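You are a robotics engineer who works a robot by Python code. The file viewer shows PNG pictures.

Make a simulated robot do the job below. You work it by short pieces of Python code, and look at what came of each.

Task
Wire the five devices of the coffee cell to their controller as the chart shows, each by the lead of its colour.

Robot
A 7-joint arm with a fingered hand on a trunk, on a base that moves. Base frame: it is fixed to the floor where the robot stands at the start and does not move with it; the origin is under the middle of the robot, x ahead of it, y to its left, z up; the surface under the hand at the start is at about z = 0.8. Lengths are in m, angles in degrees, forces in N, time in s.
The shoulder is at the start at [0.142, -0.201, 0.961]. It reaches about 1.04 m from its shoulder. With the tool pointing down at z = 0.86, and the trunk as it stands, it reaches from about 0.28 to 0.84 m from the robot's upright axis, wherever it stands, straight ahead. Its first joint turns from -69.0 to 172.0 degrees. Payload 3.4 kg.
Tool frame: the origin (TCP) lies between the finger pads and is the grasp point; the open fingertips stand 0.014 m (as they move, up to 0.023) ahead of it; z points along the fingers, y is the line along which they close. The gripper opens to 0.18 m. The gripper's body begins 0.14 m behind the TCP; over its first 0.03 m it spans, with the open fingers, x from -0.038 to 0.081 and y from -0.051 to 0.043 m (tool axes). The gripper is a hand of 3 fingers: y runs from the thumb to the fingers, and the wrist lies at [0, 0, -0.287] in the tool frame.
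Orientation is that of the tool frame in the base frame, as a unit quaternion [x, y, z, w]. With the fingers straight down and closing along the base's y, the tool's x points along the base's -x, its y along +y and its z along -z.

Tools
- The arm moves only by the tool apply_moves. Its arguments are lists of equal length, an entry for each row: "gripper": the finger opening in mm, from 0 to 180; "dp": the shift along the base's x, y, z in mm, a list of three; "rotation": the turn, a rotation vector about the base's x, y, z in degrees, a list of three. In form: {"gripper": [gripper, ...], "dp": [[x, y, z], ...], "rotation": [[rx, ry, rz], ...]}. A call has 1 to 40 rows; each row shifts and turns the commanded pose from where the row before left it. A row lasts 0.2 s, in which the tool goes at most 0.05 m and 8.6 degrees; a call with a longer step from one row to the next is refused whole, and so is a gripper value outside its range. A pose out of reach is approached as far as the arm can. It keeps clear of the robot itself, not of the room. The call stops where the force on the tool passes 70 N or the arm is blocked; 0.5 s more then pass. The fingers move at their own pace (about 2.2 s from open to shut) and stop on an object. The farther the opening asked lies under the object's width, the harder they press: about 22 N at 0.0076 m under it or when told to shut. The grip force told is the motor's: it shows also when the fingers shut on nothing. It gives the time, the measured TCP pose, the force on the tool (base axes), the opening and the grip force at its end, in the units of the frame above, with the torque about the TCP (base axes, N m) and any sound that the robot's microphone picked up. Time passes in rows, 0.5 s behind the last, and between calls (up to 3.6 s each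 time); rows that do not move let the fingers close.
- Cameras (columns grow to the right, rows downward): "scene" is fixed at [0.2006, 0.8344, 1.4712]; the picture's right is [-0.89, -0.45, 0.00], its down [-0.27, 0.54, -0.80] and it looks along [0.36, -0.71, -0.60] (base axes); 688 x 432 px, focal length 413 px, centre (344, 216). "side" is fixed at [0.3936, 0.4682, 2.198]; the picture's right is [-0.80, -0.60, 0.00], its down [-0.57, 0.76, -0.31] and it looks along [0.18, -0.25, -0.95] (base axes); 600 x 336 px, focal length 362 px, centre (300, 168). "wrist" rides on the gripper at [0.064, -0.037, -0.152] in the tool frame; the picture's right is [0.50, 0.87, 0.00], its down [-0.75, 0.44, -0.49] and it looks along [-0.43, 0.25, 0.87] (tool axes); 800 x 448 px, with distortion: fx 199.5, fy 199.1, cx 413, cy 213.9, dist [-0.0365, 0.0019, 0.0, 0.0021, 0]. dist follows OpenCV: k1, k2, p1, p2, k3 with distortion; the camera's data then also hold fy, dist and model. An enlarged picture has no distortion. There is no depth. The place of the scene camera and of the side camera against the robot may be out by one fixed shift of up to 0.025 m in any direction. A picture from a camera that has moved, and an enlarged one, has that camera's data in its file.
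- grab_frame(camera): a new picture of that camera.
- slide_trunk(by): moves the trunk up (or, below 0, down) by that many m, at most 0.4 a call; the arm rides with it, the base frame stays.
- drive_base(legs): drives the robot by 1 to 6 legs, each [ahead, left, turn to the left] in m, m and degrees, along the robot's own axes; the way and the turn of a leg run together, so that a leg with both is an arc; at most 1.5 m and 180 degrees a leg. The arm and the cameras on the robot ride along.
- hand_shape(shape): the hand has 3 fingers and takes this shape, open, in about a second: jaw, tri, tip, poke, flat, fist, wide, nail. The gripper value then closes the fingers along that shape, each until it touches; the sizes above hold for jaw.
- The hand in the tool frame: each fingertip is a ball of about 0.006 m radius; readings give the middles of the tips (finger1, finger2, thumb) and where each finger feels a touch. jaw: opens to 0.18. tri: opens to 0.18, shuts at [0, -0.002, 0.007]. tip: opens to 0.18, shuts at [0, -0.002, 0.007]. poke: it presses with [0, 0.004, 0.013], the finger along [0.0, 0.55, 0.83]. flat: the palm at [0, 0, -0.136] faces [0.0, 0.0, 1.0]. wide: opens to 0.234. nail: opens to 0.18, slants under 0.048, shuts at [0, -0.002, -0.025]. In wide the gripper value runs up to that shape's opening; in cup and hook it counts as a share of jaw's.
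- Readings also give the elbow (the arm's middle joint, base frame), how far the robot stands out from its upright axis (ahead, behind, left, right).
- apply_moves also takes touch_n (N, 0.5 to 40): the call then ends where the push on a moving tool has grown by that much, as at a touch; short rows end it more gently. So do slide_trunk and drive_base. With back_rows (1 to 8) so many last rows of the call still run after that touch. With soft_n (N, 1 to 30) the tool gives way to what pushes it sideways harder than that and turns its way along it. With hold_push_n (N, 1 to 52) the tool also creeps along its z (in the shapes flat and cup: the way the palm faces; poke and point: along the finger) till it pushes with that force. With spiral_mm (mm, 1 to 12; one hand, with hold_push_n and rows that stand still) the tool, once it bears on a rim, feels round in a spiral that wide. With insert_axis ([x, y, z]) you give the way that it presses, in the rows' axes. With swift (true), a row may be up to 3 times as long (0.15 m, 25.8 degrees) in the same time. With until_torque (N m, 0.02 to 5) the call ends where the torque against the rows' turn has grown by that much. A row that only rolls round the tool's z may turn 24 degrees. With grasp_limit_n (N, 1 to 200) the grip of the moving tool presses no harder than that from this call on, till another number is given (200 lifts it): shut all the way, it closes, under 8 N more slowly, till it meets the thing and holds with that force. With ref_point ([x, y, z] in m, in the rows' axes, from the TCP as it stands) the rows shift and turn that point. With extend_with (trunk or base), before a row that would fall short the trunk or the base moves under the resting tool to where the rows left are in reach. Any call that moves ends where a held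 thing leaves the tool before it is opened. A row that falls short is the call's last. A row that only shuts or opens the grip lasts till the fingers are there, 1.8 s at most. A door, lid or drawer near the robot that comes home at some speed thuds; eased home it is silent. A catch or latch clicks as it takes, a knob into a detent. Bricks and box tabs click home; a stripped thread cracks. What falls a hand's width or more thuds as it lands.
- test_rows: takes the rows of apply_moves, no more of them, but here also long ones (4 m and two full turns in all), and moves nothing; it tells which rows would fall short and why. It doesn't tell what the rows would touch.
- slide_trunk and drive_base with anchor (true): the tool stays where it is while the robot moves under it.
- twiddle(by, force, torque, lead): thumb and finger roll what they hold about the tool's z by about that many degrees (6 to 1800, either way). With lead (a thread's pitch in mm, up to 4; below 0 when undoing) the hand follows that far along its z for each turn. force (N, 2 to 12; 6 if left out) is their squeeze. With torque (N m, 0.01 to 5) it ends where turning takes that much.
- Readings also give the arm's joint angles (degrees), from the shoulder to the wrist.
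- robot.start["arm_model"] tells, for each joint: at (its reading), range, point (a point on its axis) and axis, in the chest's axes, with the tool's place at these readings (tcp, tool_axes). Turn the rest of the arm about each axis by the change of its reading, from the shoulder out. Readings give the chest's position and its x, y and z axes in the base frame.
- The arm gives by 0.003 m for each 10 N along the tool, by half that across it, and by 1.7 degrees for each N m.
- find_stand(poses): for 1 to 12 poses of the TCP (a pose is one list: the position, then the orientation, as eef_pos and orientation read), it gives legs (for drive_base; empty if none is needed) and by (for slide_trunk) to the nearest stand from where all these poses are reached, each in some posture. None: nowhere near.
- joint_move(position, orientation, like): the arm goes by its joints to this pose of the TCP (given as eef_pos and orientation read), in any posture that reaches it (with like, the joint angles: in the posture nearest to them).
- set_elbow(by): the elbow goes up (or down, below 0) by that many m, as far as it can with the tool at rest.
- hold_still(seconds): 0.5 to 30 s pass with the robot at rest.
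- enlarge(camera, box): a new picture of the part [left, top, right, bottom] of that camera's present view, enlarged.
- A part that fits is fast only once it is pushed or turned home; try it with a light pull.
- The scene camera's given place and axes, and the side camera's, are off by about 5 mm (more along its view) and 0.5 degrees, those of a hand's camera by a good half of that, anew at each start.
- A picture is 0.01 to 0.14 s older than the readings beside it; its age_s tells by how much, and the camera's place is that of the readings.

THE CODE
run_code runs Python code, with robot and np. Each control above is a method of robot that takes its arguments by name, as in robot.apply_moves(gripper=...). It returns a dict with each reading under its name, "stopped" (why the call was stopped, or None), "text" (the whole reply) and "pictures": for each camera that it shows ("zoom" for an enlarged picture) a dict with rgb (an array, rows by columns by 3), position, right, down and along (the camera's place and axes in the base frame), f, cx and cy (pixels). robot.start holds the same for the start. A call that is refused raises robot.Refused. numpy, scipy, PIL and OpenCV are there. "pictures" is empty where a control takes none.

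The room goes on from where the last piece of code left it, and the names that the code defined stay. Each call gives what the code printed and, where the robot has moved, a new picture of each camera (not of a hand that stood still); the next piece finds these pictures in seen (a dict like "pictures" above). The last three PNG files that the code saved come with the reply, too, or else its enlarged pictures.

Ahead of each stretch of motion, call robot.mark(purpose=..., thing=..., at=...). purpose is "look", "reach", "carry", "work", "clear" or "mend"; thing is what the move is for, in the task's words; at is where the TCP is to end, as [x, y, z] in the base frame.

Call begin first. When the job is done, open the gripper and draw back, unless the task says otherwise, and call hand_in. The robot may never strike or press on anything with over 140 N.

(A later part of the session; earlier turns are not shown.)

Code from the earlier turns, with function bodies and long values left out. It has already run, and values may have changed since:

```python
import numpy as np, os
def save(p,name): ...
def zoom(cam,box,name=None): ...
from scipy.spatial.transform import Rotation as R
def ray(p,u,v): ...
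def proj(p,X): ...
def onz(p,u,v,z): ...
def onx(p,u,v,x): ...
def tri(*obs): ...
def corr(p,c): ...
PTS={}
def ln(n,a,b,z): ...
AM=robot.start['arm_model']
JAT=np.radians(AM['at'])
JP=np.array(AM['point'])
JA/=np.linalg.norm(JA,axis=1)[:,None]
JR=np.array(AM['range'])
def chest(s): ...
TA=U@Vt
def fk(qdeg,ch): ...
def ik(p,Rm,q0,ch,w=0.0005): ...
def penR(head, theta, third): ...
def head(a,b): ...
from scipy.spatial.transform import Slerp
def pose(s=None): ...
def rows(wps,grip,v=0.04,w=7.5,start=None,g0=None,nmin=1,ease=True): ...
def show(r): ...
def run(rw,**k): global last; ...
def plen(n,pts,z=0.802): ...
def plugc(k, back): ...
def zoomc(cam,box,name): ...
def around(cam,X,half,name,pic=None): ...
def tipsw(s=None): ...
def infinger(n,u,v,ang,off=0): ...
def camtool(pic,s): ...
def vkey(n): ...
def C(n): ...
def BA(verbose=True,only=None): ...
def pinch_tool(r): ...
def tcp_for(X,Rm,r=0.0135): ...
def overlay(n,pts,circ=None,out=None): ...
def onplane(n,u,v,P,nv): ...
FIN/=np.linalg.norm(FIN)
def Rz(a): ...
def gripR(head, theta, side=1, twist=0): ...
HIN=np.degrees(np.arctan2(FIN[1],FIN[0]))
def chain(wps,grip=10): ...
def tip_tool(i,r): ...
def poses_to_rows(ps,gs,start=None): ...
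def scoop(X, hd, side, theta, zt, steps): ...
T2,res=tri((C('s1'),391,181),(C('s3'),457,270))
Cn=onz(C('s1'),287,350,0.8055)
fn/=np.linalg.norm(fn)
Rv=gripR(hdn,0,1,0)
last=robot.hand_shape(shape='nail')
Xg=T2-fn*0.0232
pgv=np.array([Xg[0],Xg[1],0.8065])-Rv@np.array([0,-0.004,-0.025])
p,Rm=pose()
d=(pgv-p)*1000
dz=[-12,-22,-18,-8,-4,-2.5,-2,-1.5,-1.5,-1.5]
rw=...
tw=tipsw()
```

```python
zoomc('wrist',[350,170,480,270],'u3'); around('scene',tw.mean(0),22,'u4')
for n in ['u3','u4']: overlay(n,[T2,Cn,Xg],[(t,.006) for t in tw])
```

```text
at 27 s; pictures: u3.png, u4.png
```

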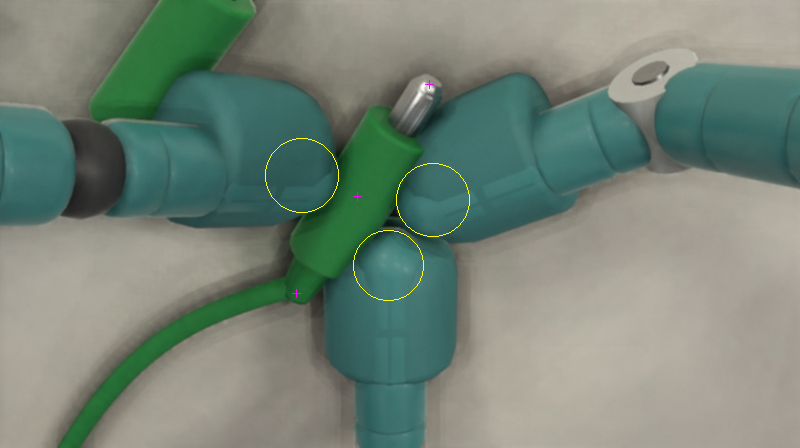

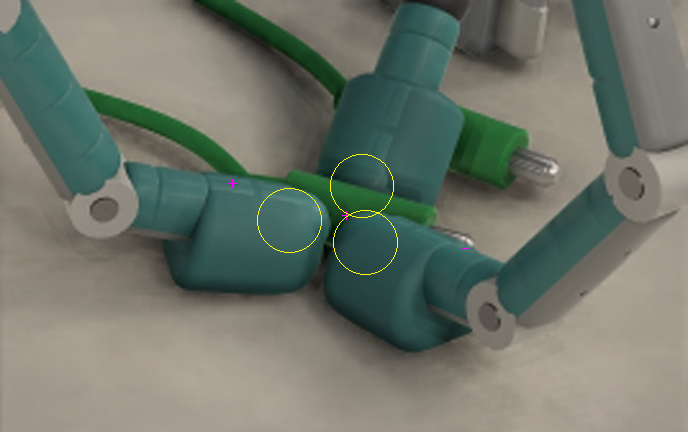

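```python
robot.mark(purpose="carry",thing="green lead, first plug to HATCH LAMP",at=[float(x) for x in PTS['LAMP']-FIN*0.02])
dz=[3,6,8,8,8,4]
run(dict(gripper=[0.]*len(dz),dp=[[0,0,z] for z in dz],rotation=[[0,0,0]]*len(dz))); tw=tipsw(); print(tw)
```

```text
clock: 29.1
eef_pos: [0.4183, -0.1693, 0.8172]
orientation: [0.009, 1.0, 0.0, 0.0]
ft_force: [-0.2, 0.2, 0.8]
moment: [0.0, -0.02, 0.02]
opening: 0.0133
grasp_force: 5.0
shape: nail
fingertips: [[0.0074, 0.0058, -0.026], [-0.0074, 0.0059, -0.0262], [0.0, -0.0146, -0.0246]]
touch: [[0.0057, 0.0001, -0.023], [-0.0056, 0.0012, -0.0225], [-0.0003, -0.0112, -0.0246]]
joint angles: [-1.3, 129.3, 42.3, 131.8, -57.2, 74.6, 151.1]
elbow: [0.2729, -0.483, 1.1857]
joints allow a turn about the tool's z of: [40.0, -340.0]
trunk travel left (down, up): [-0.076, 0.466]
robot x, y, heading: [0.0035, -0.0004, -0.2]
stands out: [0.529, 0.256, 0.237, 0.572]
chest position: [0.1258, -0.0046, 0.9677]
chest axes: [[0.9101, 0.0018, -0.4143], [0.0, 1.0, 0.0044], [0.4143, -0.004, 0.9101]]
[[ 0.411  -0.1634  0.8432]
 [ 0.4258 -0.1635  0.8434]
 [ 0.418  -0.1839  0.8418]]
at 29 s; pictures: scene, wrist, side
```

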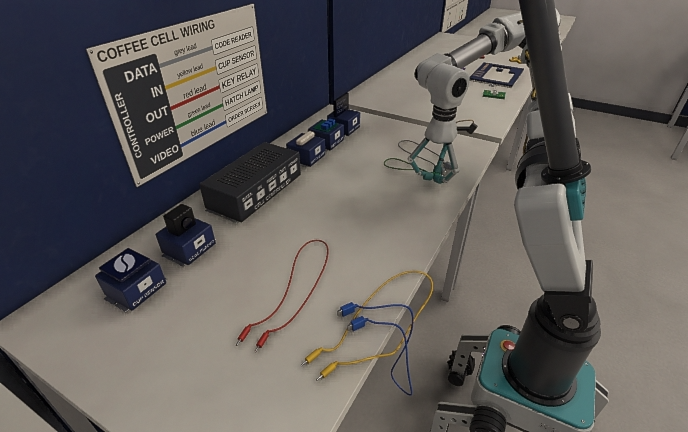

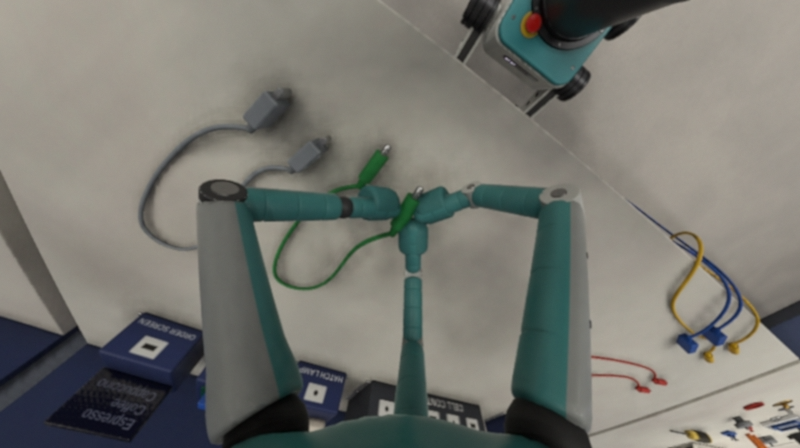

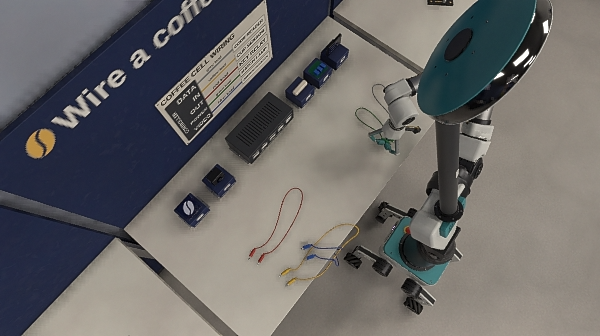

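```python
zoomc('wrist',[350,170,480,270],'u5'); around('scene',tw.mean(0),22,'u6')
for n in ['u5','u6']: overlay(n,[],[(t,.006) for t in tw])
```

```text
at 29 s; pictures: u5.png, u6.png
```

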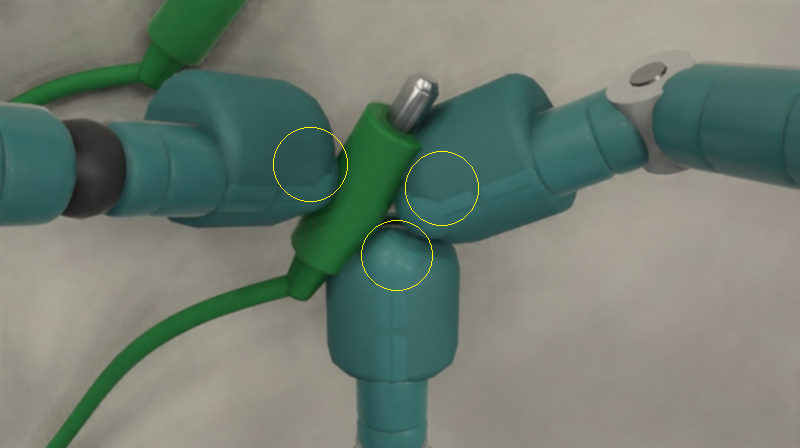

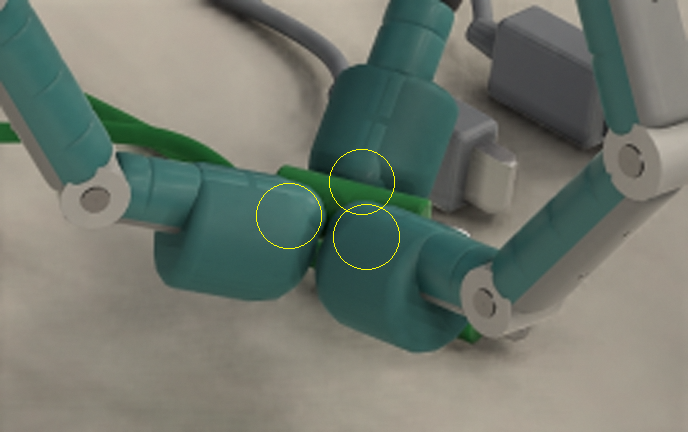

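```python
HP={'f1':([7.4,5.8,6],7.3),'f2':([-7.4,5.8,6],7.3),'th':([0,-14.6,6.5],7.3),'j1':([32,19,-19.5],5.8),'j2':([-32,19,-19.5],5.8),'jt':([0,-42.5,-21],5.8),
    'k1':([50,29,-72],7),'k2':([-50,29,-72],7),'kt':([0,-59,-72],7),'body':([0,0,-140],45),'wrist':([0,0,-287],58)}
Cpl=np.array([0,-4.4,7.0])
def pivot_clear(dn,te,side=1):
    # dn: world-down in the tool frame; plug pivoted by te about y; tail resting on the table
    t=np.radians(te); f=np.array([side*np.cos(t),0,np.sin(t)])
    sa=-(f@dn); ca=np.sqrt(1-sa*sa)
    h=max(23*sa+2.0,13.6*sa+5.6*ca)
    cl={k:h-(np.array(p)-Cpl)@dn-r for k,(p,r) in HP.items()}
    return h,np.degrees(np.arcsin(sa)),cl
for te in [0,10,20,30,35,40,45,50]:
    best=None
    for tw_ in np.arange(0,85,1.):
        for az in np.arange(0,60,1.):
            a=np.radians(az);t=np.radians(tw_)
            dn=np.array([-np.sin(t)*np.cos(a),-np.sin(t)*np.sin(a),np.cos(t)])
            h,al,cl=pivot_clear(dn,te); m=min(cl.values())
            if al>=0 and (best is None or m>best[0]): best=(m,tw_,az,h,al,cl)
    print(te,np.round(best[:5],1),{k:round(v,1) for k,v in best[5].items() if v<best[0]+6})
```

```text
0 [10.2 56.  19.  20.  51.6] {'f2': np.float64(10.2), 'th': np.float64(10.3), 'j2': np.float64(10.3)}
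10 [ 7.7 56.  19.  17.5 42.4] {'f2': np.float64(7.7), 'th': np.float64(7.7), 'j2': np.float64(7.8)}
20 [ 5.  66.  27.  16.4 38.7] {'f2': np.float64(7.7), 'th': np.float64(5.1), 'j2': np.float64(5.0), 'jt': np.float64(6.2)}
30 [ 2.2 67.  28.  13.7 30.6] {'f2': np.float64(5.2), 'th': np.float64(2.2), 'j2': np.float64(2.4), 'jt': np.float64(2.4)}
35 [ 0.6 67.  28.  12.2 26.2] {'f2': np.float64(3.6), 'th': np.float64(0.6), 'j2': np.float64(0.8), 'jt': np.float64(0.8)}
40 [-1.  67.  28.  10.5 21.8] {'f2': np.float64(2.0), 'th': np.float64(-1.0), 'j2': np.float64(-0.8), 'jt': np.float64(-0.8)}
45 [-2.1 66.  27.   9.3 16.7] {'f2': np.float64(0.6), 'th': np.float64(-2.0), 'j2': np.float64(-2.1), 'jt': np.float64(-0.9)}
50 [-3.  66.  27.   8.4 12.2] {'f2': np.float64(-0.3), 'th': np.float64(-3.0), 'j2': np.float64(-3.0), 'jt': np.float64(-1.9)}
at 29 s; pictures: none, as the robot has not moved
```

```python
def pivotR(hd,thw,az,te):
    # hand orientation whose world-down is given by (thw, az) and whose plug (pivoted by te) points along heading hd
    a=np.radians(az);t=np.radians(thw)
    dn=np.array([-np.sin(t)*np.cos(a),-np.sin(t)*np.sin(a),np.cos(t)])
    f=np.array([np.cos(np.radians(te)),0,np.sin(np.radians(te))]); fh=f-(f@dn)*dn; fh/=np.linalg.norm(fh)
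    A=np.stack([fh,np.cross(-dn,fh),-dn],1); h=np.radians(hd)
    B=np.array([[np.cos(h),-np.sin(h),0],[np.sin(h),np.cos(h),0],[0,0,1]])
    return B@A.T
print(np.abs(pivotR(30,37,0,37)-gripR(30,37,1,0)).max(), pivotR(0,67,28,37)[:,2])
def chest_at(x,y,hd,s=None):
    s=s or last; c,A=chest(s); bx,by,bh=s['robot x, y, heading']
    Rr=Rz(hd-bh); return np.array([x,y,0])+Rr@(c-np.array([bx,by,0])),Rr@A
def follow(wps,q=None,ch=None,step=12,pr=True,start=None):
    q=np.array(last['joint angles'] if q is None else q,float); ch=ch or chest(last)
    p,Rm=start or fk(q,ch)[:2]; worst=0; out=[]
    for a,b in wps:
        n=int(max(np.linalg.norm(a-p)/0.06,np.degrees(R.from_matrix(b@Rm.T).magnitude())/step))+1
        sl=Slerp([0,1],R.from_matrix([Rm,b])); e_max=0; mg=999
        for s in np.linspace(0,1,n+1)[1:]:
            q,e,pts=ik(p+(a-p)*s,sl(s).as_matrix(),q,ch)
            er=np.degrees(R.from_matrix(fk(q,ch)[1]@sl(s).as_matrix().T).magnitude())
            e_max=max(e_max,e+er/1000); mg=min(mg,np.minimum(q-JR[:,0],JR[:,1]-q).min())
        p,Rm=a,b; out.append((q.copy(),e_max,mg,pts))
        if pr: print(q.round(0),'err',round(e_max,4),'margin',round(mg),'elbow',pts[3].round(2),'wrist',pts[5].round(2))
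    return out
for xy in [(0.62,-0.15),(0.68,-0.2),(0.55,-0.12)]:
    for hd in [0,25,50,75]:
        Rm=pivotR(hd,67,28,37); best=None
        for q0 in [[-37,134,75,106,-103,72,-25],[0,120,40,130,-100,60,-60],[20,100,10,130,-60,30,-100],[0,120,40,130,60,-60,100]]:
            q,e,pts=ik(np.array([*xy,0.815]),Rm,np.array(q0,float),chest(last),w=0.0001)
            mg=np.minimum(q-JR[:,0],JR[:,1]-q).min()
            if best is None or (e<1e-3,mg,-e)>best[0]: best=((e<1e-3,mg,-e),q,e,pts)
        print(xy,hd,best[1].round(0),round(best[2],3),round(best[0][1]),best[3][3].round(2))
```

```text
0.0 [ 0.8388 -0.3791 -0.3907]
(0.62, -0.15) 0 [ -47.  147.   78.  139. -136.  115.    2.] 0.01 0 [ 0.46 -0.38  1.06]
(0.62, -0.15) 25 [ -18.  147.   48.  144. -140.   77.    5.] 0.025 0 [ 0.38 -0.39  1.19]
(0.62, -0.15) 50 [   1.  138.  -13.  144.  -43.  -43. -143.] 0.0 0 [ 0.28 -0.47  1.21]
(0.62, -0.15) 75 [ -33.   92.   43.  126.  -52.   16. -168.] 0.0 4 [ 0.18 -0.59  0.96]
(0.68, -0.2) 0 [ -40.  143.   67.  133. -139.  103.   -1.] 0.0 4 [ 0.44 -0.41  1.09]
(0.68, -0.2) 25 [ -31.  120.   58.  142. -151.   71.  -21.] 0.0 2 [ 0.33 -0.52  1.07]
(0.68, -0.2) 50 [   2.  129.  -10.  131.  -51.  -28. -137.] 0.0 13 [ 0.26 -0.5   1.17]
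(0.68, -0.2) 75 [   1.  130.    1.  113. -132.  -28.  -62.] 0.0 17 [ 0.27 -0.5   1.17]
(0.55, -0.12) 0 [ -45.  147.   82.  144. -126.  115.    6.] 0.041 0 [ 0.46 -0.38  1.08]
(0.55, -0.12) 25 [ -36.  147.   76.  144. -127.   98.   -5.] 0.052 0 [ 0.44 -0.38  1.12]
(0.55, -0.12) 50 [   3.  147.  -20.  144.  -61.  -46. -123.] 0.036 0 [ 0.28 -0.42  1.25]
(0.55, -0.12) 75 [  12.   65.   15.  136.  -89.   44. -136.] 0.0 8 [ 0.14 -0.55  0.8 ]
at 29 s; pictures: none, as the robot has not moved
```

```python
# faster FK/IK (analytic Jacobian, margin in the null space)
def rod(a,t):
    K=np.array([[0,-a[2],a[1]],[a[2],0,-a[0]],[-a[1],a[0],0]]); return np.eye(3)+np.sin(t)*K+(1-np.cos(t))*K@K
TCP0=np.array(AM['tcp']); JM=JR.mean(1); JH=(JR[:,1]-JR[:,0])/2
def fkj(qdeg,ch):
    q=np.radians(qdeg)-JAT; Rm=ch[1].copy(); t=ch[0].copy(); pts=[];ax=[]
    for i in range(7):
        pts.append(Rm@JP[i]+t); ax.append(Rm@JA[i]); Ri=rod(JA[i],q[i]); t=Rm@(JP[i]-Ri@JP[i])+t; Rm=Rm@Ri
    p=Rm@TCP0+t; pts=np.array(pts); ax=np.array(ax)
    return p,Rm@TA,pts,np.vstack([np.cross(ax,p-pts).T,ax.T*0.3])
def rotvec(M):
    v=np.array([M[2,1]-M[1,2],M[0,2]-M[2,0],M[1,0]-M[0,1]])/2; s=np.linalg.norm(v); a=np.arctan2(s,(np.trace(M)-1)/2)
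    return v*(a/s) if s>1e-9 else v
def ik2(p,Rm,q,ch,it=25):
    q=np.array(q,float)
    for k in range(it):
        a,b,pts,J=fkj(q,ch); e=np.r_[p-a,0.3*rotvec(Rm@b.T)]
        Ji=J.T@np.linalg.inv(J@J.T+1e-5*np.eye(6)); mg=np.minimum(q-JR[:,0],JR[:,1]-q)
        g=-np.sign(q-JM)*np.exp(-mg/12)*0.15*(k<it-4)
        dq=Ji@e+(np.eye(7)-Ji@J)@g; n=np.abs(dq).max()
        if n>0.25: dq*=0.25/n
        q=np.clip(q+np.degrees(dq),JR[:,0],JR[:,1])
    a,b,pts,J=fkj(q,ch)
    return q,np.linalg.norm(np.r_[p-a,0.3*rotvec(Rm@b.T)]),pts
def follow(wps,q=None,ch=None,pr=True,jump=False):
    q=np.array(last['joint angles'] if q is None else q,float); ch=ch or chest(last)
    if jump: q,e,pts=ik2(*wps[0],q,ch,60)
    p,Rm=fkj(q,ch)[:2]; out=[]
    for a,b in wps:
        rv=rotvec(b@Rm.T); n=int(max(np.linalg.norm(a-p)/0.06,np.degrees(np.linalg.norm(rv))/15))+1; em=0; mg=999
        for s in np.linspace(0,1,n+1)[1:]:
            q,e,pts=ik2(p+(a-p)*s,R.from_rotvec(rv*s).as_matrix()@Rm,q,ch,12)
            em=max(em,e); mg=min(mg,np.minimum(q-JR[:,0],JR[:,1]-q).min())
        p,Rm=a,b; out.append((q.copy(),em,mg,pts))
        if pr: print(q.round(0),'err',round(em,4),'margin',round(mg),'elbow',pts[3].round(2),'wrist',pts[5].round(2))
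    return out
def score(out): return min(o[2] for o in out)-2000*max(0,max(o[1] for o in out)-0.002)
A3=np.array
res=[]
for bx in [0.0,-0.05,-0.1]:
  for by in [0.1,0.2,0.3]:
    for H in [0,25,50]:
        S=A3([0.63,-0.15,0.81])
        w=[(A3([.418,-.17,.84]),gripR(179,0)),(A3([.5,-.14,.86]),gripR(260,0)),(A3([.58,-.13,.86]),gripR(330,0)),(S-[0,0,.03],gripR(H,0)),(S,pivotR(H,67,28,37)),(PTS['LAMP']-FIN*.05,pivotR(HIN,42,20,38)),(PTS['LAMP']-FIN*.015,pivotR(HIN,42,20,38)),(PTS['POWER']-FIN*.015,pivotR(HIN,42,20,38))]
        o=follow(w,ch=chest_at(bx,by,0),pr=False,jump=True); res.append((score(o),bx,by,H,[round(x[2]) for x in o]))
for r_ in sorted(res,reverse=True)[:10]: print(r_)
```

```text
(np.float64(9.529022657520272), -0.1, 0.3, 0, [24, 25, 19, 16, 13, 22, 18, 10])
(np.float64(9.523095817701062), -0.1, 0.3, 25, [24, 25, 19, 17, 27, 22, 18, 10])
(np.float64(6.497697993974356), -0.05, 0.2, 50, [24, 25, 20, 20, 28, 22, 19, 6])
(np.float64(6.007583651506252), -0.05, 0.2, 0, [24, 25, 20, 19, 7, 20, 17, 6])
(np.float64(5.987117918233054), -0.05, 0.2, 25, [24, 25, 20, 19, 11, 19, 17, 6])
(np.float64(4.484793151547137), 0.0, 0.2, 50, [4, 13, 24, 24, 24, 21, 21, 9])
(np.float64(4.484793151547137), 0.0, 0.2, 25, [4, 13, 24, 24, 5, 11, 17, 14])
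(np.float64(2.835016572158054), -0.1, 0.2, 50, [26, 23, 15, 14, 19, 18, 14, 3])
(np.float64(2.7075634069344687), -0.1, 0.2, 25, [26, 23, 15, 14, 18, 17, 14, 3])
(np.float64(2.5968500210429966), -0.1, 0.2, 0, [26, 23, 15, 14, 16, 16, 13, 3])
at 29 s; pictures: none, as the robot has not moved
```

```python
last=robot.drive_base(legs=[[-0.08,0.27,0]],anchor=True); show(last)
```

```text
clock: 35.3
eef_pos: [0.4199, -0.1681, 0.817]
orientation: [0.009, 1.0, -0.003, 0.001]
ft_force: [-0.5, 0.1, -0.3]
moment: [0.01, 0.02, 0.01]
opening: 0.0132
grasp_force: 4.9
shape: nail
fingertips: [[0.0074, 0.0058, -0.026], [-0.0074, 0.0059, -0.0262], [0.0, -0.0146, -0.0246]]
touch: [[0.0065, 0.0012, -0.0241], [-0.0057, 0.0006, -0.0229], [0.0002, -0.0115, -0.0241]]
joint angles: [13.2, 97.3, 28.6, 105.7, -78.9, 104.2, 110.7]
elbow: [0.1017, -0.3077, 1.016]
trunk travel left (down, up): [-0.073, 0.469]
robot x, y, heading: [-0.0833, 0.2729, 0.2]
stands out: [0.577, 0.264, 0.257, 0.657]
chest position: [0.0479, 0.2657, 0.9649]
chest axes: [[0.9077, 0.0043, -0.4196], [-0.0021, 1.0, 0.0057], [0.4197, -0.0044, 0.9077]]
at 35 s; pictures: scene, wrist, side
```

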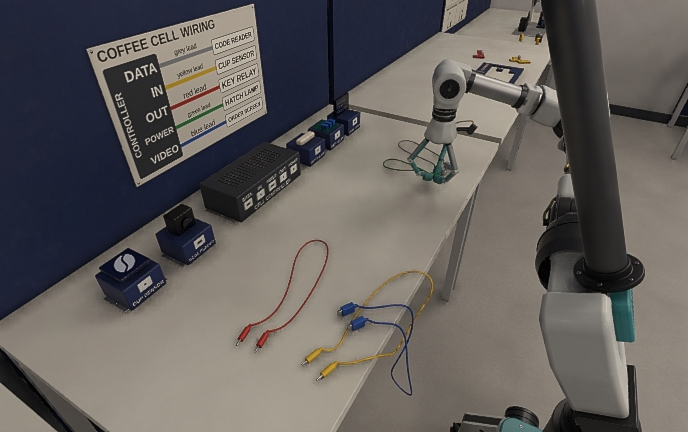

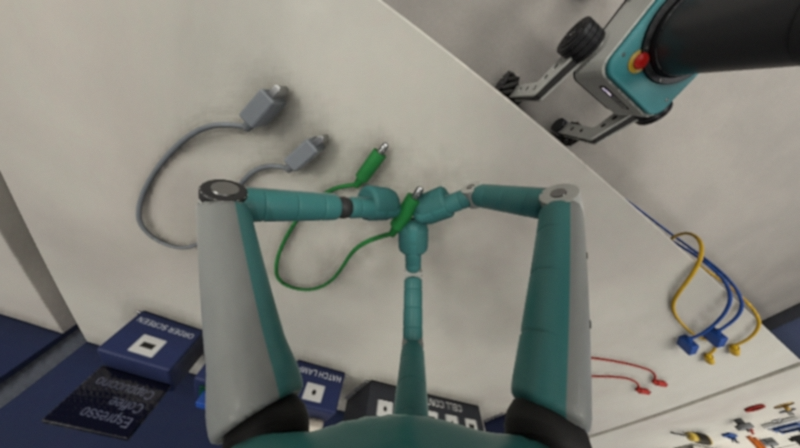

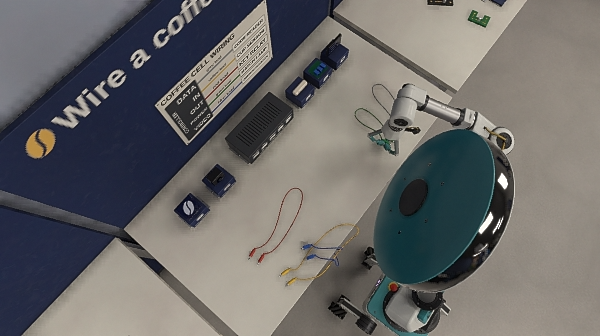

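```python
zoomc('wrist',[230,70,470,270],'v1'); zoomc('wrist',[90,300,420,448],'v2')
for n in ['v1','v2']: overlay(n,[PTS[k] for k in ['G1c','G2c','N1c','N1t','SCREEN','LAMP','POWER','OUT']])
S=A3([0.645,-0.135,0.0]); HS=15
def nail_tcp(X,hd): return A3(X)-gripR(hd,0)@A3([0,-0.0044,-0.0245])
w=[(nail_tcp([.47,-.15,.885],235),gripR(235,0)),(nail_tcp([.56,-.12,.89],305),gripR(305,0)),(nail_tcp([S[0],S[1],.845],HS),gripR(HS,0)),(nail_tcp([S[0],S[1],.812],HS),gripR(HS,0))]
rw=rows(w,0,v=0.03,w=7.5); print(len(rw['dp'])); print(robot.test_rows(**rw)['text'])
o=follow(w+[(A3([S[0],S[1],.815]),pivotR(HS,67,28,37)),(PTS['LAMP']-FIN*.015,pivotR(HIN,42,20,38))])
```

```text
30
every row is in reach
fingertips at the last pose, as now bent (base frame): [[0.654, -0.143, 0.814], [0.641, -0.147, 0.814], [0.642, -0.125, 0.813]]
[ 10. 114.  23.  97. -66.  94.  50.] err 0.0 margin 14 elbow [ 0.14 -0.28  1.11] wrist [ 0.47 -0.15  1.15]
[ -9. 125.  34.  82. -61.  89. -23.] err 0.0 margin 22 elbow [ 0.22 -0.23  1.14] wrist [ 0.56 -0.12  1.15]
[ -28.  132.   45.   62.  -62.   88. -101.] err 0.0 margin 15 elbow [ 0.29 -0.2   1.1 ] wrist [ 0.65 -0.14  1.11]
[ -30.  131.   45.   64.  -63.   85. -100.] err 0.0 margin 16 elbow [ 0.3  -0.21  1.09] wrist [ 0.65 -0.14  1.07]
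[ -10.   92.   38.  127. -145.   52.  -49.] err 0.0 margin 17 elbow [ 0.11 -0.31  0.97] wrist [ 0.38 -0.09  0.93]
[-23. 128.  44.  82. -94.  52. -62.] err 0.0 margin 19 elbow [ 0.27 -0.22  1.11] wrist [ 0.59 -0.09  1.05]
at 35 s; pictures: scene, wrist, side, v1.png, v2.png
```

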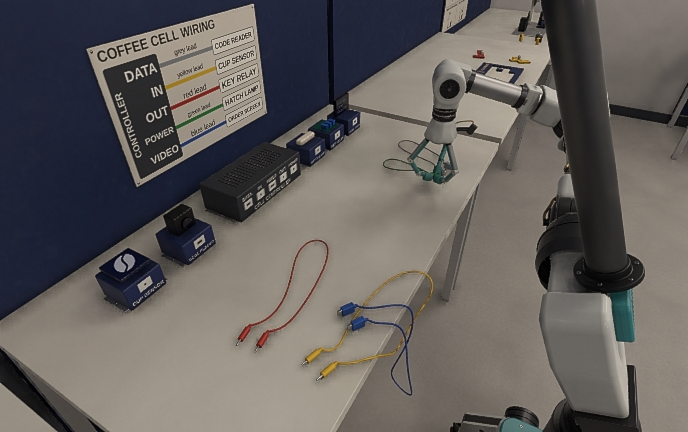

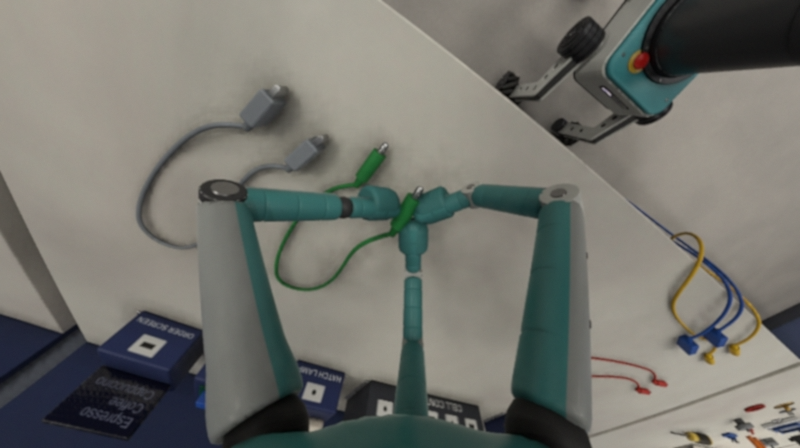

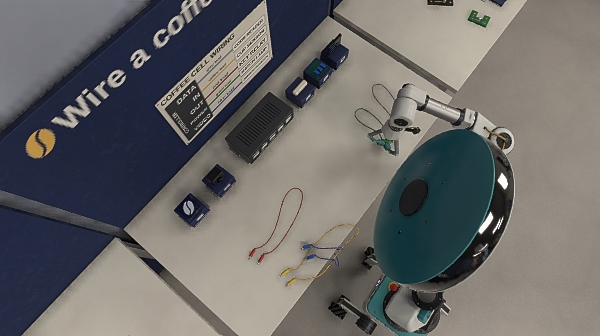

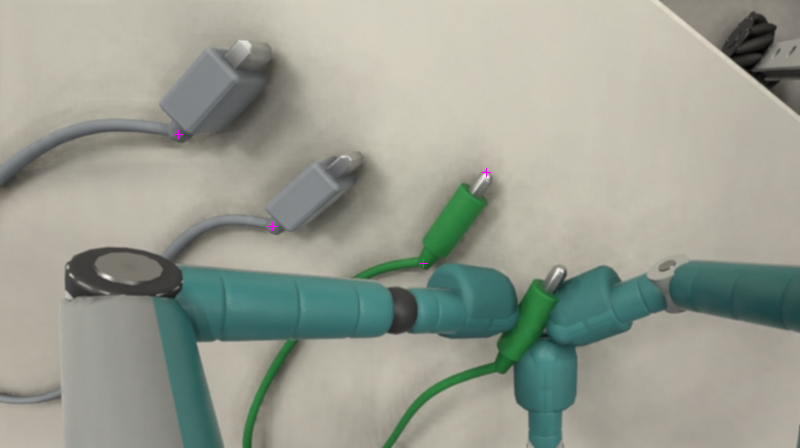

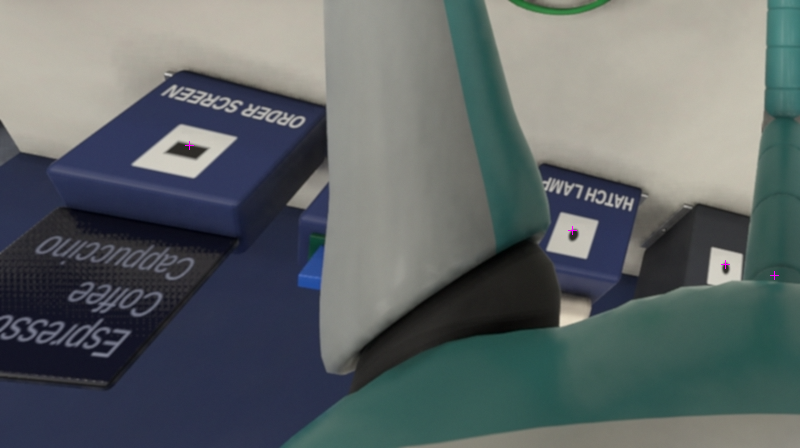

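```python
robot.mark(purpose="carry",thing="green lead, first plug, to the regrip place before HATCH LAMP",at=[float(x) for x in w[-1][0]])
run(rw)
```

```text
clock: 41.9
eef_pos: [0.6456, -0.1388, 0.7862]
orientation: [0.992, 0.129, 0.0, 0.001]
ft_force: [-0.2, 0.5, 0.1]
moment: [0.01, 0.02, -0.01]
opening: 0.0132
grasp_force: 5.2
shape: nail
fingertips: [[0.0074, 0.0058, -0.026], [-0.0074, 0.0059, -0.0262], [0.0, -0.0146, -0.0246]]
touch: [[0.0064, 0.0016, -0.0229], [-0.0056, 0.0011, -0.0229], [0.0, -0.0112, -0.0236]]
joint angles: [-31.4, 129.1, 48.5, 66.1, -65.9, 86.2, -97.9]
elbow: [0.2898, -0.2153, 1.089]
joints allow a turn about the tool's z of: [280.0, -70.0]
trunk travel left (down, up): [-0.073, 0.469]
robot x, y, heading: [-0.0832, 0.2728, 0.2]
stands out: [0.809, 0.264, 0.257, 0.572]
chest position: [0.0502, 0.2661, 0.9673]
chest axes: [[0.9082, 0.0041, -0.4185], [-0.0021, 1.0, 0.0054], [0.4185, -0.004, 0.9082]]
at 42 s; pictures: scene, wrist, side
```

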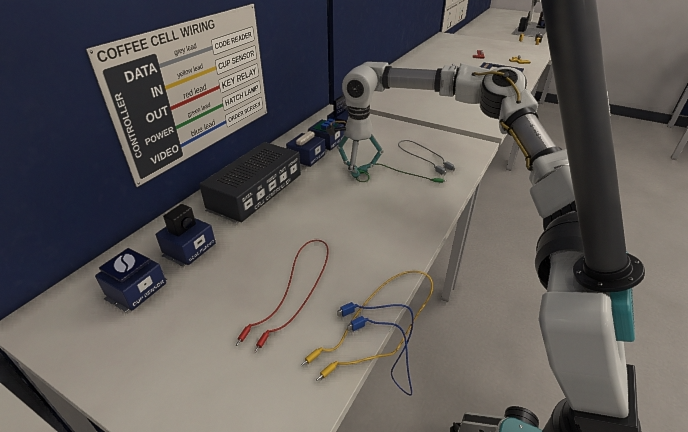

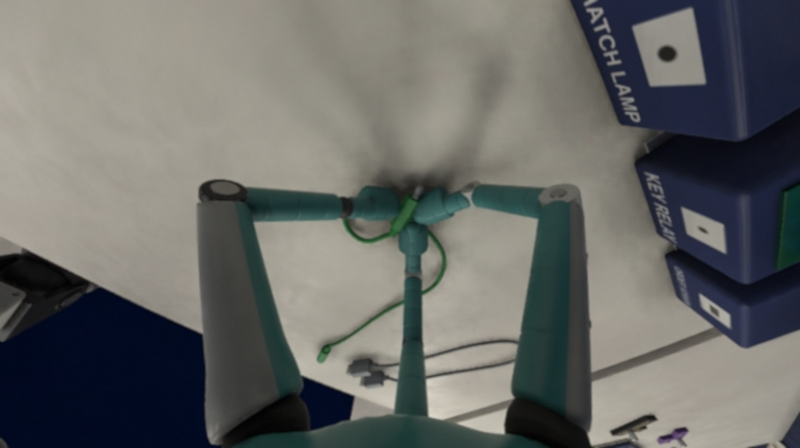

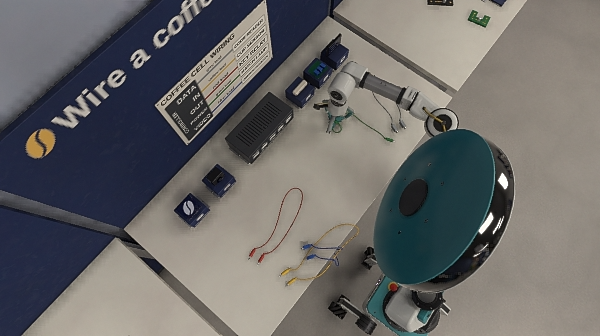

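```python
tw=tipsw(); print(tw)
zoomc('wrist',[320,160,490,300],'w1'); around('scene',tw.mean(0),35,'w2'); around('side',tw.mean(0),30,'w3')
for n in ['w1','w2','w3']: overlay(n,[],[(t,.006) for t in tw])
```

```text
[[ 0.6542 -0.1425  0.8122]
 [ 0.6399 -0.1463  0.8124]
 [ 0.6419 -0.1246  0.8108]]
at 42 s; pictures: w1.png, w2.png, w3.png
```

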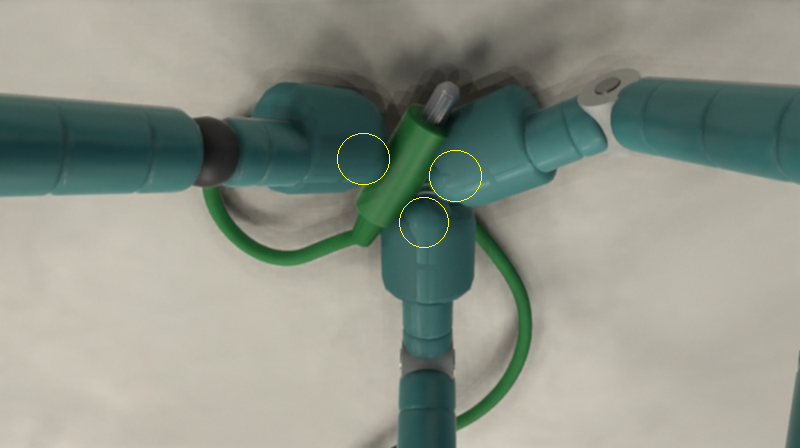

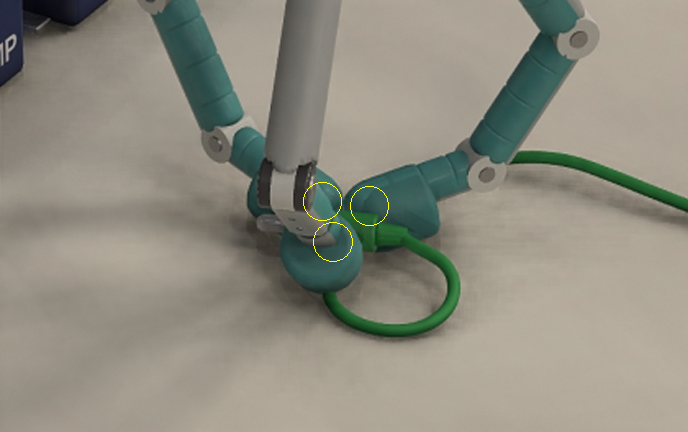

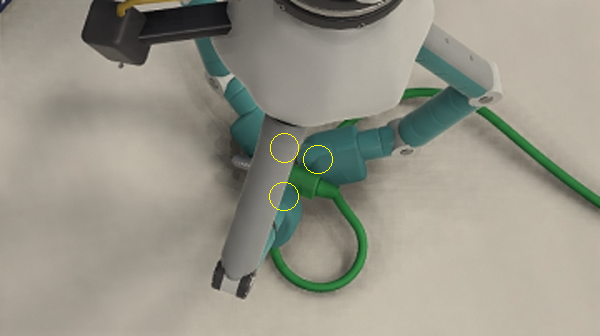

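```python
p,Rm=pose()
run(rows([(p+[0.025,0.004,0.003],Rm),(p+[0.045,0.006,-0.001],Rm)],0,v=0.012))
dz=[-1.5,-1.5,-1.2,-1]
run(dict(gripper=[0.]*len(dz),dp=[[0,0,z] for z in dz],rotation=[[0,0,0]]*len(dz)),touch_n=2.5)
```

```text
clock: 43.6
eef_pos: [0.6907, -0.1329, 0.7859]
orientation: [0.991, 0.13, -0.001, 0.0]
ft_force: [-0.4, 0.7, 0.1]
moment: [-0.01, -0.01, 0.02]
opening: 0.0132
grasp_force: 5.3
shape: nail
fingertips: [[0.0074, 0.0058, -0.026], [-0.0074, 0.0059, -0.0262], [0.0, -0.0146, -0.0246]]
touch: [[0.0059, 0.0006, -0.0232], [-0.0072, 0.0016, -0.023], [-0.0003, -0.0112, -0.0241]]
joint angles: [-36.6, 136.4, 48.8, 53.8, -61.9, 86.6, -103.0]
elbow: [0.3319, -0.1789, 1.0867]
joints allow a turn about the tool's z of: [280.0, -70.0]
trunk travel left (down, up): [-0.073, 0.469]
robot x, y, heading: [-0.0832, 0.2728, 0.2]
stands out: [0.854, 0.264, 0.257, 0.545]
chest position: [0.0505, 0.2663, 0.9672]
chest axes: [[0.9081, 0.004, -0.4188], [-0.002, 1.0, 0.0052], [0.4188, -0.0039, 0.9081]]
clock: 45.3
eef_pos: [0.6908, -0.1338, 0.7824]
orientation: [0.991, 0.13, -0.001, 0.0]
ft_force: [-0.1, 0.7, 1.9]
moment: [0.01, 0.03, 0.01]
opening: 0.0133
grasp_force: 4.6
shape: nail
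fingertips: [[0.0074, 0.0058, -0.026], [-0.0074, 0.0059, -0.0262], [0.0004, -0.0149, -0.0257]]
touch: [[0.0063, 0.0008, -0.0233], [-0.0052, 0.0016, -0.0235], [-0.0004, -0.0113, -0.0242]]
joint angles: [-36.8, 136.2, 48.7, 53.9, -61.9, 86.1, -103.0]
elbow: [0.329, -0.18, 1.0847]
joints allow a turn about the tool's z of: [280.0, -70.0]
trunk travel left (down, up): [-0.075, 0.468]
robot x, y, heading: [-0.0832, 0.2728, 0.2]
stands out: [0.854, 0.264, 0.257, 0.546]
chest position: [0.0502, 0.2666, 0.9673]
chest axes: [[0.9082, 0.0039, -0.4185], [-0.0021, 1.0, 0.0049], [0.4185, -0.0036, 0.9082]]
stopped in row 4: the force on the tool changed by as much as was asked; the commanded pose now lies on the row's line, as far along as the tool got
at 45 s; pictures: scene, wrist, side
```

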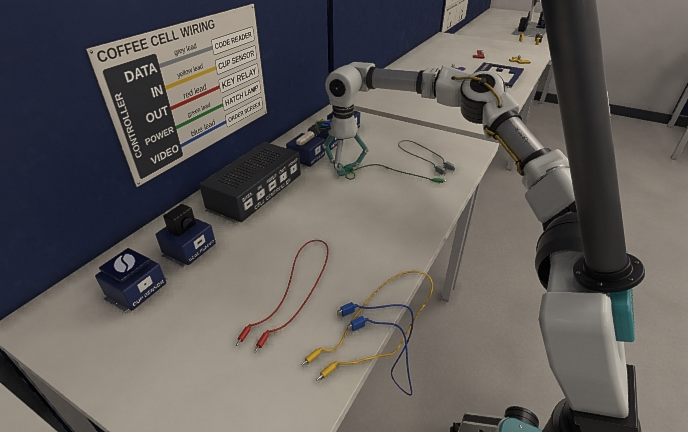

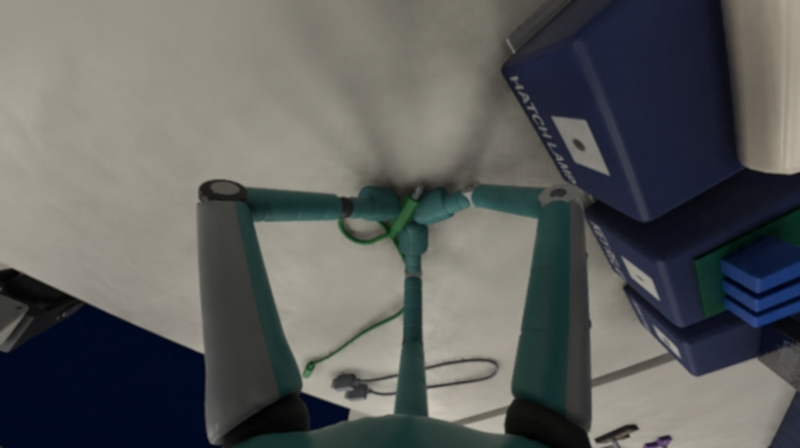

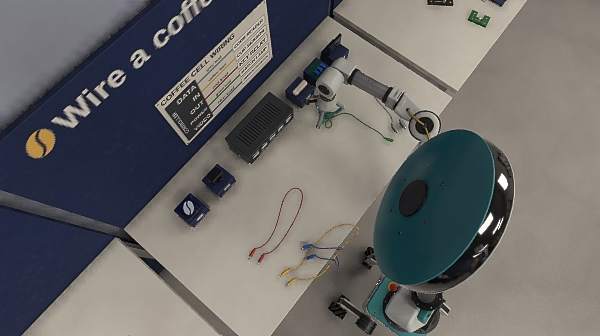

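```python
robot.mark(purpose="mend",thing="green lead, first plug, change of grip",at=[0.69,-0.134,0.814])
p,Rm=pose()
rw=rows([(p+[0,0,0.02],Rm),(p+[-0.014,0,0.058],Rm)],28,v=0.02)
rw={'gripper':[20.,28.]+rw['gripper'],'dp':[[0,0,0],[0,0,0.5]]+rw['dp'],'rotation':[[0,0,0]]*2+rw['rotation']}
run(rw)
last=robot.hand_shape(shape='jaw')
run(dict(gripper=[26.],dp=[[0,0,0]],rotation=[[0,0,0]]))
```

```text
clock: 48.1
eef_pos: [0.6758, -0.1322, 0.8408]
orientation: [0.992, 0.129, 0.0, 0.0]
ft_force: [0.4, -0.7, 0.3]
moment: [-0.03, 0.04, -0.03]
opening: 0.0273
grasp_force: 0.1
shape: nail
fingertips: [[0.0179, 0.0096, -0.0236], [-0.0179, 0.0104, -0.0244], [0.0, -0.0215, -0.0235]]
joint angles: [-30.9, 136.3, 47.9, 54.4, -61.2, 91.2, -102.8]
elbow: [0.3158, -0.1782, 1.1087]
joints allow a turn about the tool's z of: [280.0, -70.0]
trunk travel left (down, up): [-0.075, 0.468]
robot x, y, heading: [-0.0832, 0.2728, 0.2]
stands out: [0.847, 0.264, 0.257, 0.546]
chest position: [0.0504, 0.2663, 0.9672]
chest axes: [[0.9081, 0.004, -0.4187], [-0.0021, 1.0, 0.0052], [0.4187, -0.0038, 0.9081]]
clock: 51.7
eef_pos: [0.6758, -0.1321, 0.8408]
orientation: [0.991, 0.13, -0.001, 0.0]
ft_force: [0.3, -0.5, 0.0]
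mean force: [-0.14, 0.03, -0.14]
moment: [-0.02, 0.0, 0.01]
opening: 0.0264
grasp_force: 0.1
shape: jaw
fingertips: [[0.0167, 0.0096, 0.0075], [-0.0172, 0.0098, 0.007], [0.0005, -0.0193, 0.0071]]
joint angles: [-30.9, 136.3, 47.9, 54.4, -61.2, 91.2, -102.8]
elbow: [0.3158, -0.1782, 1.1087]
joints allow a turn about the tool's z of: [280.0, -70.0]
trunk travel left (down, up): [-0.075, 0.468]
robot x, y, heading: [-0.0832, 0.2728, 0.2]
stands out: [0.831, 0.264, 0.257, 0.545]
chest position: [0.0504, 0.2663, 0.9672]
chest axes: [[0.9081, 0.004, -0.4187], [-0.002, 1.0, 0.0052], [0.4187, -0.0039, 0.9081]]
at 52 s; pictures: scene, wrist, side
```

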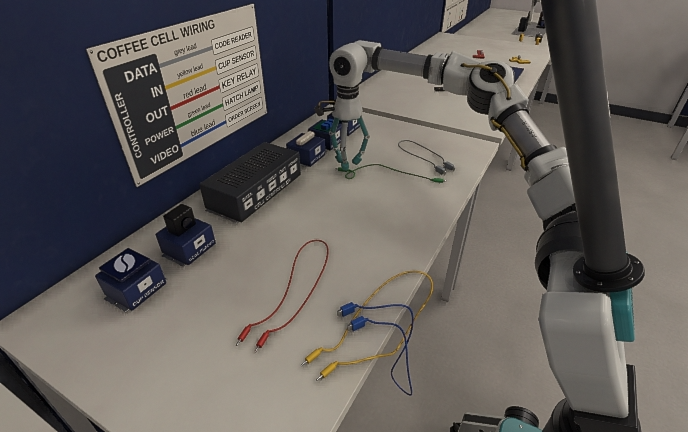

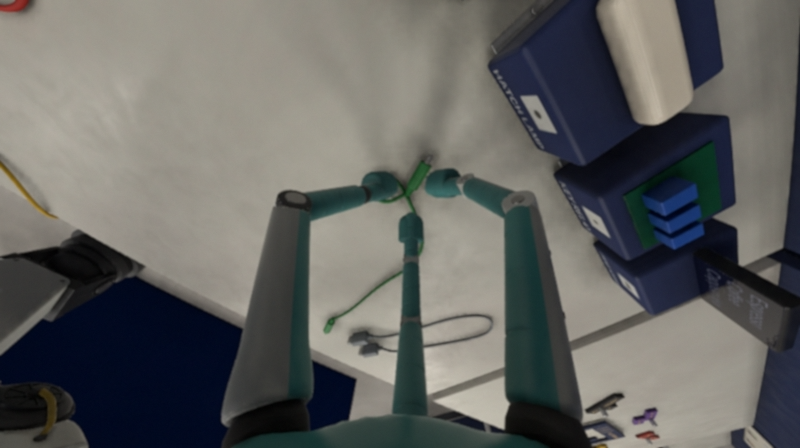

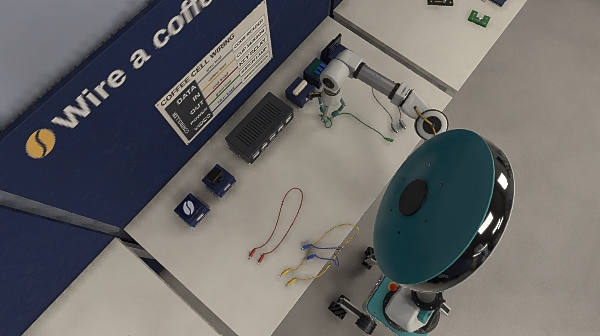

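```python
tw=tipsw(); X0=A3([0.68,-0.13,0.806])
around('wrist',X0,90,'x1'); around('scene',X0,35,'x2'); around('side',X0,30,'x3')
for n in ['x1','x2','x3']: overlay(n,[],[(t,.006) for t in tw])
```

```text
at 52 s; pictures: x1.png, x2.png, x3.png
```

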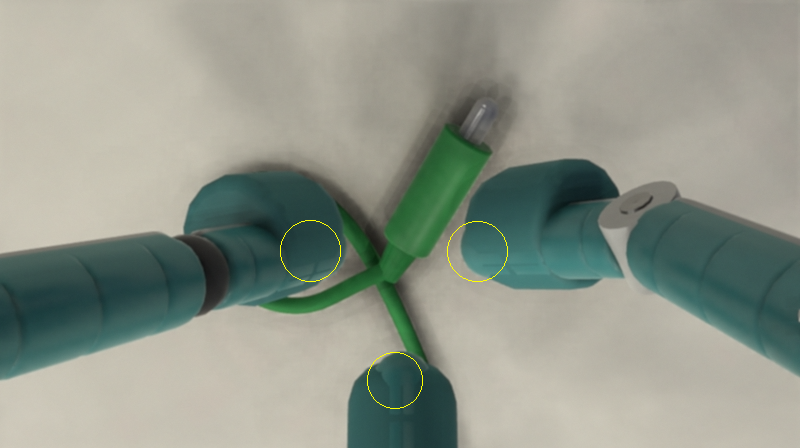

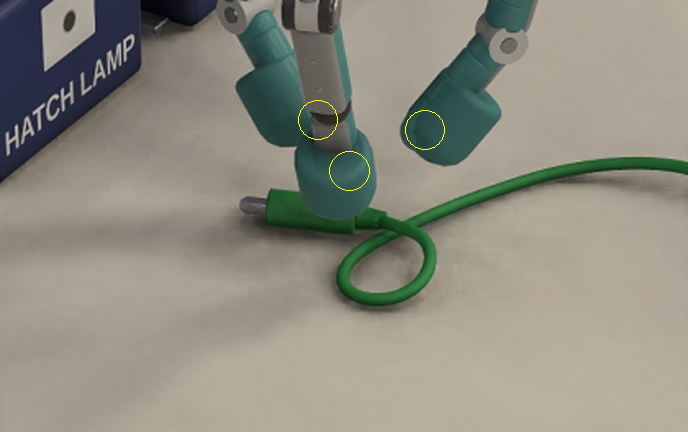

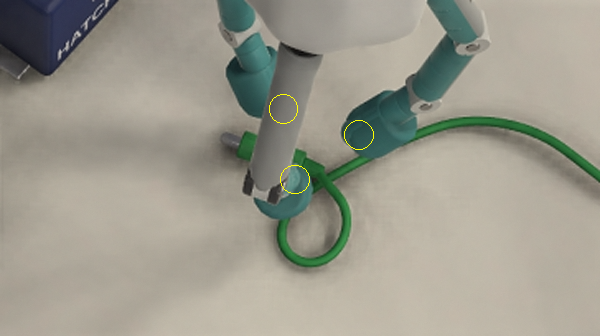

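```python
T3,res=tri((C('x1'),488,101),(C('x2'),241,205),(C('x3'),221,136)); print(T3,res)
T3=onz(C('x1'),488,101,0.8057); C3=onz(C('x1'),386,276,0.8057); print(T3,C3,np.linalg.norm(T3-C3))
fn=T3-C3; fn/=np.linalg.norm(fn); hdn=np.degrees(np.arctan2(fn[1],fn[0])); print(hdn)
Xg=T3-fn*0.0232; print(Xg)
loop=[onz(C('x2'),u,v,0.802) for u,v in [(400,228),(370,246),(345,268),(347,290),(385,300),(420,283),(430,255),(450,205),(520,180)]]
Rv=gripR(hdn,0); pgv=A3([Xg[0],Xg[1],0.8075])-Rv@A3([0,-0.004,0.007])
for i in range(3):
    t=pgv+Rv@tip_tool(i,0.0195); print(i,t,min(np.linalg.norm((t-l)[:2]) for l in loop))
print(np.array(loop))
```

```text
[ 0.714  -0.1229  0.8053] [1.1, 0.5, 1.0]
[ 0.713  -0.1232  0.8057] [ 0.6684 -0.136   0.8057] 0.04641518399205208
16.01773511272055
[ 0.6907 -0.1296  0.8057]
0 [ 0.7107 -0.1382  0.8075] 0.04395789025172999
1 [ 0.6783 -0.1475  0.8075] 0.015951878911657388
2 [ 0.6864 -0.1147  0.8075] 0.017299297748372484
[[ 0.6657 -0.1376  0.802 ]
 [ 0.6692 -0.1237  0.802 ]
 [ 0.6702 -0.1087  0.802 ]
 [ 0.6639 -0.0977  0.802 ]
 [ 0.651  -0.098   0.802 ]
 [ 0.6459 -0.1117  0.802 ]
 [ 0.6503 -0.1276  0.802 ]
 [ 0.658  -0.1573  0.802 ]
 [ 0.6449 -0.1815  0.802 ]]
at 52 s; pictures: none, as the robot has not moved
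```

```python
def settle():
    global last
    last=robot.hold_still(seconds=0.5); return last
p,Rm=pose(); print(pgv)
rw=rows([(pgv+[0,0,0.012],Rv),(pgv+[0,0,0.004],Rv)],26,v=0.01); last=robot.apply_moves(**rw)
p,Rm=pose(); d=(pgv-p)*1000; print(d)
dz=[-1.5,-1.5,-1.2,-1,-1]
run(dict(gripper=[26.]*len(dz),dp=[[d[0]/2*(i<2),d[1]/2*(i<2),z] for i,z in enumerate(dz)],rotation=[[0,0,0]]*len(dz)),touch_n=3)
tw=tipsw(); print(tw, Rv.T@(Xg-pose()[0]))
```

```text
[ 0.6918 -0.1334  0.8145]
[-1.0845  0.1557 -3.8   ]
clock: 54.9
eef_pos: [0.6915, -0.1348, 0.8155]
orientation: [0.99, 0.141, 0.0, -0.001]
ft_force: [0.2, 1.1, 1.3]
moment: [0.02, -0.04, -0.01]
opening: 0.0266
grasp_force: 0.0
shape: jaw
fingertips: [[0.0171, 0.0094, 0.0075], [-0.0172, 0.0098, 0.007], [0.0005, -0.0193, 0.0071]]
touch: [[0.0154, 0.0092, 0.0152], [-0.0167, 0.0106, 0.015], -]
joint angles: [-34.4, 137.7, 47.5, 51.3, -60.1, 89.1, -105.9]
elbow: [0.3318, -0.17, 1.0955]
joints allow a turn about the tool's z of: [280.0, -60.0]
trunk travel left (down, up): [-0.075, 0.468]
robot x, y, heading: [-0.0833, 0.2728, 0.2]
stands out: [0.845, 0.264, 0.257, 0.543]
chest position: [0.0502, 0.2666, 0.9672]
chest axes: [[0.9082, 0.0039, -0.4186], [-0.0021, 1.0, 0.0049], [0.4186, -0.0036, 0.9082]]
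stopped in row 5: the force on the tool changed by as much as was asked; the commanded pose now lies on the row's line, as far along as the tool got
[[ 0.7105 -0.139   0.808 ]
 [ 0.6777 -0.149   0.8085]
 [ 0.6866 -0.1161  0.8084]] [ 0.0007 -0.0052  0.0098]
at 55 s; pictures: scene, wrist, side
```

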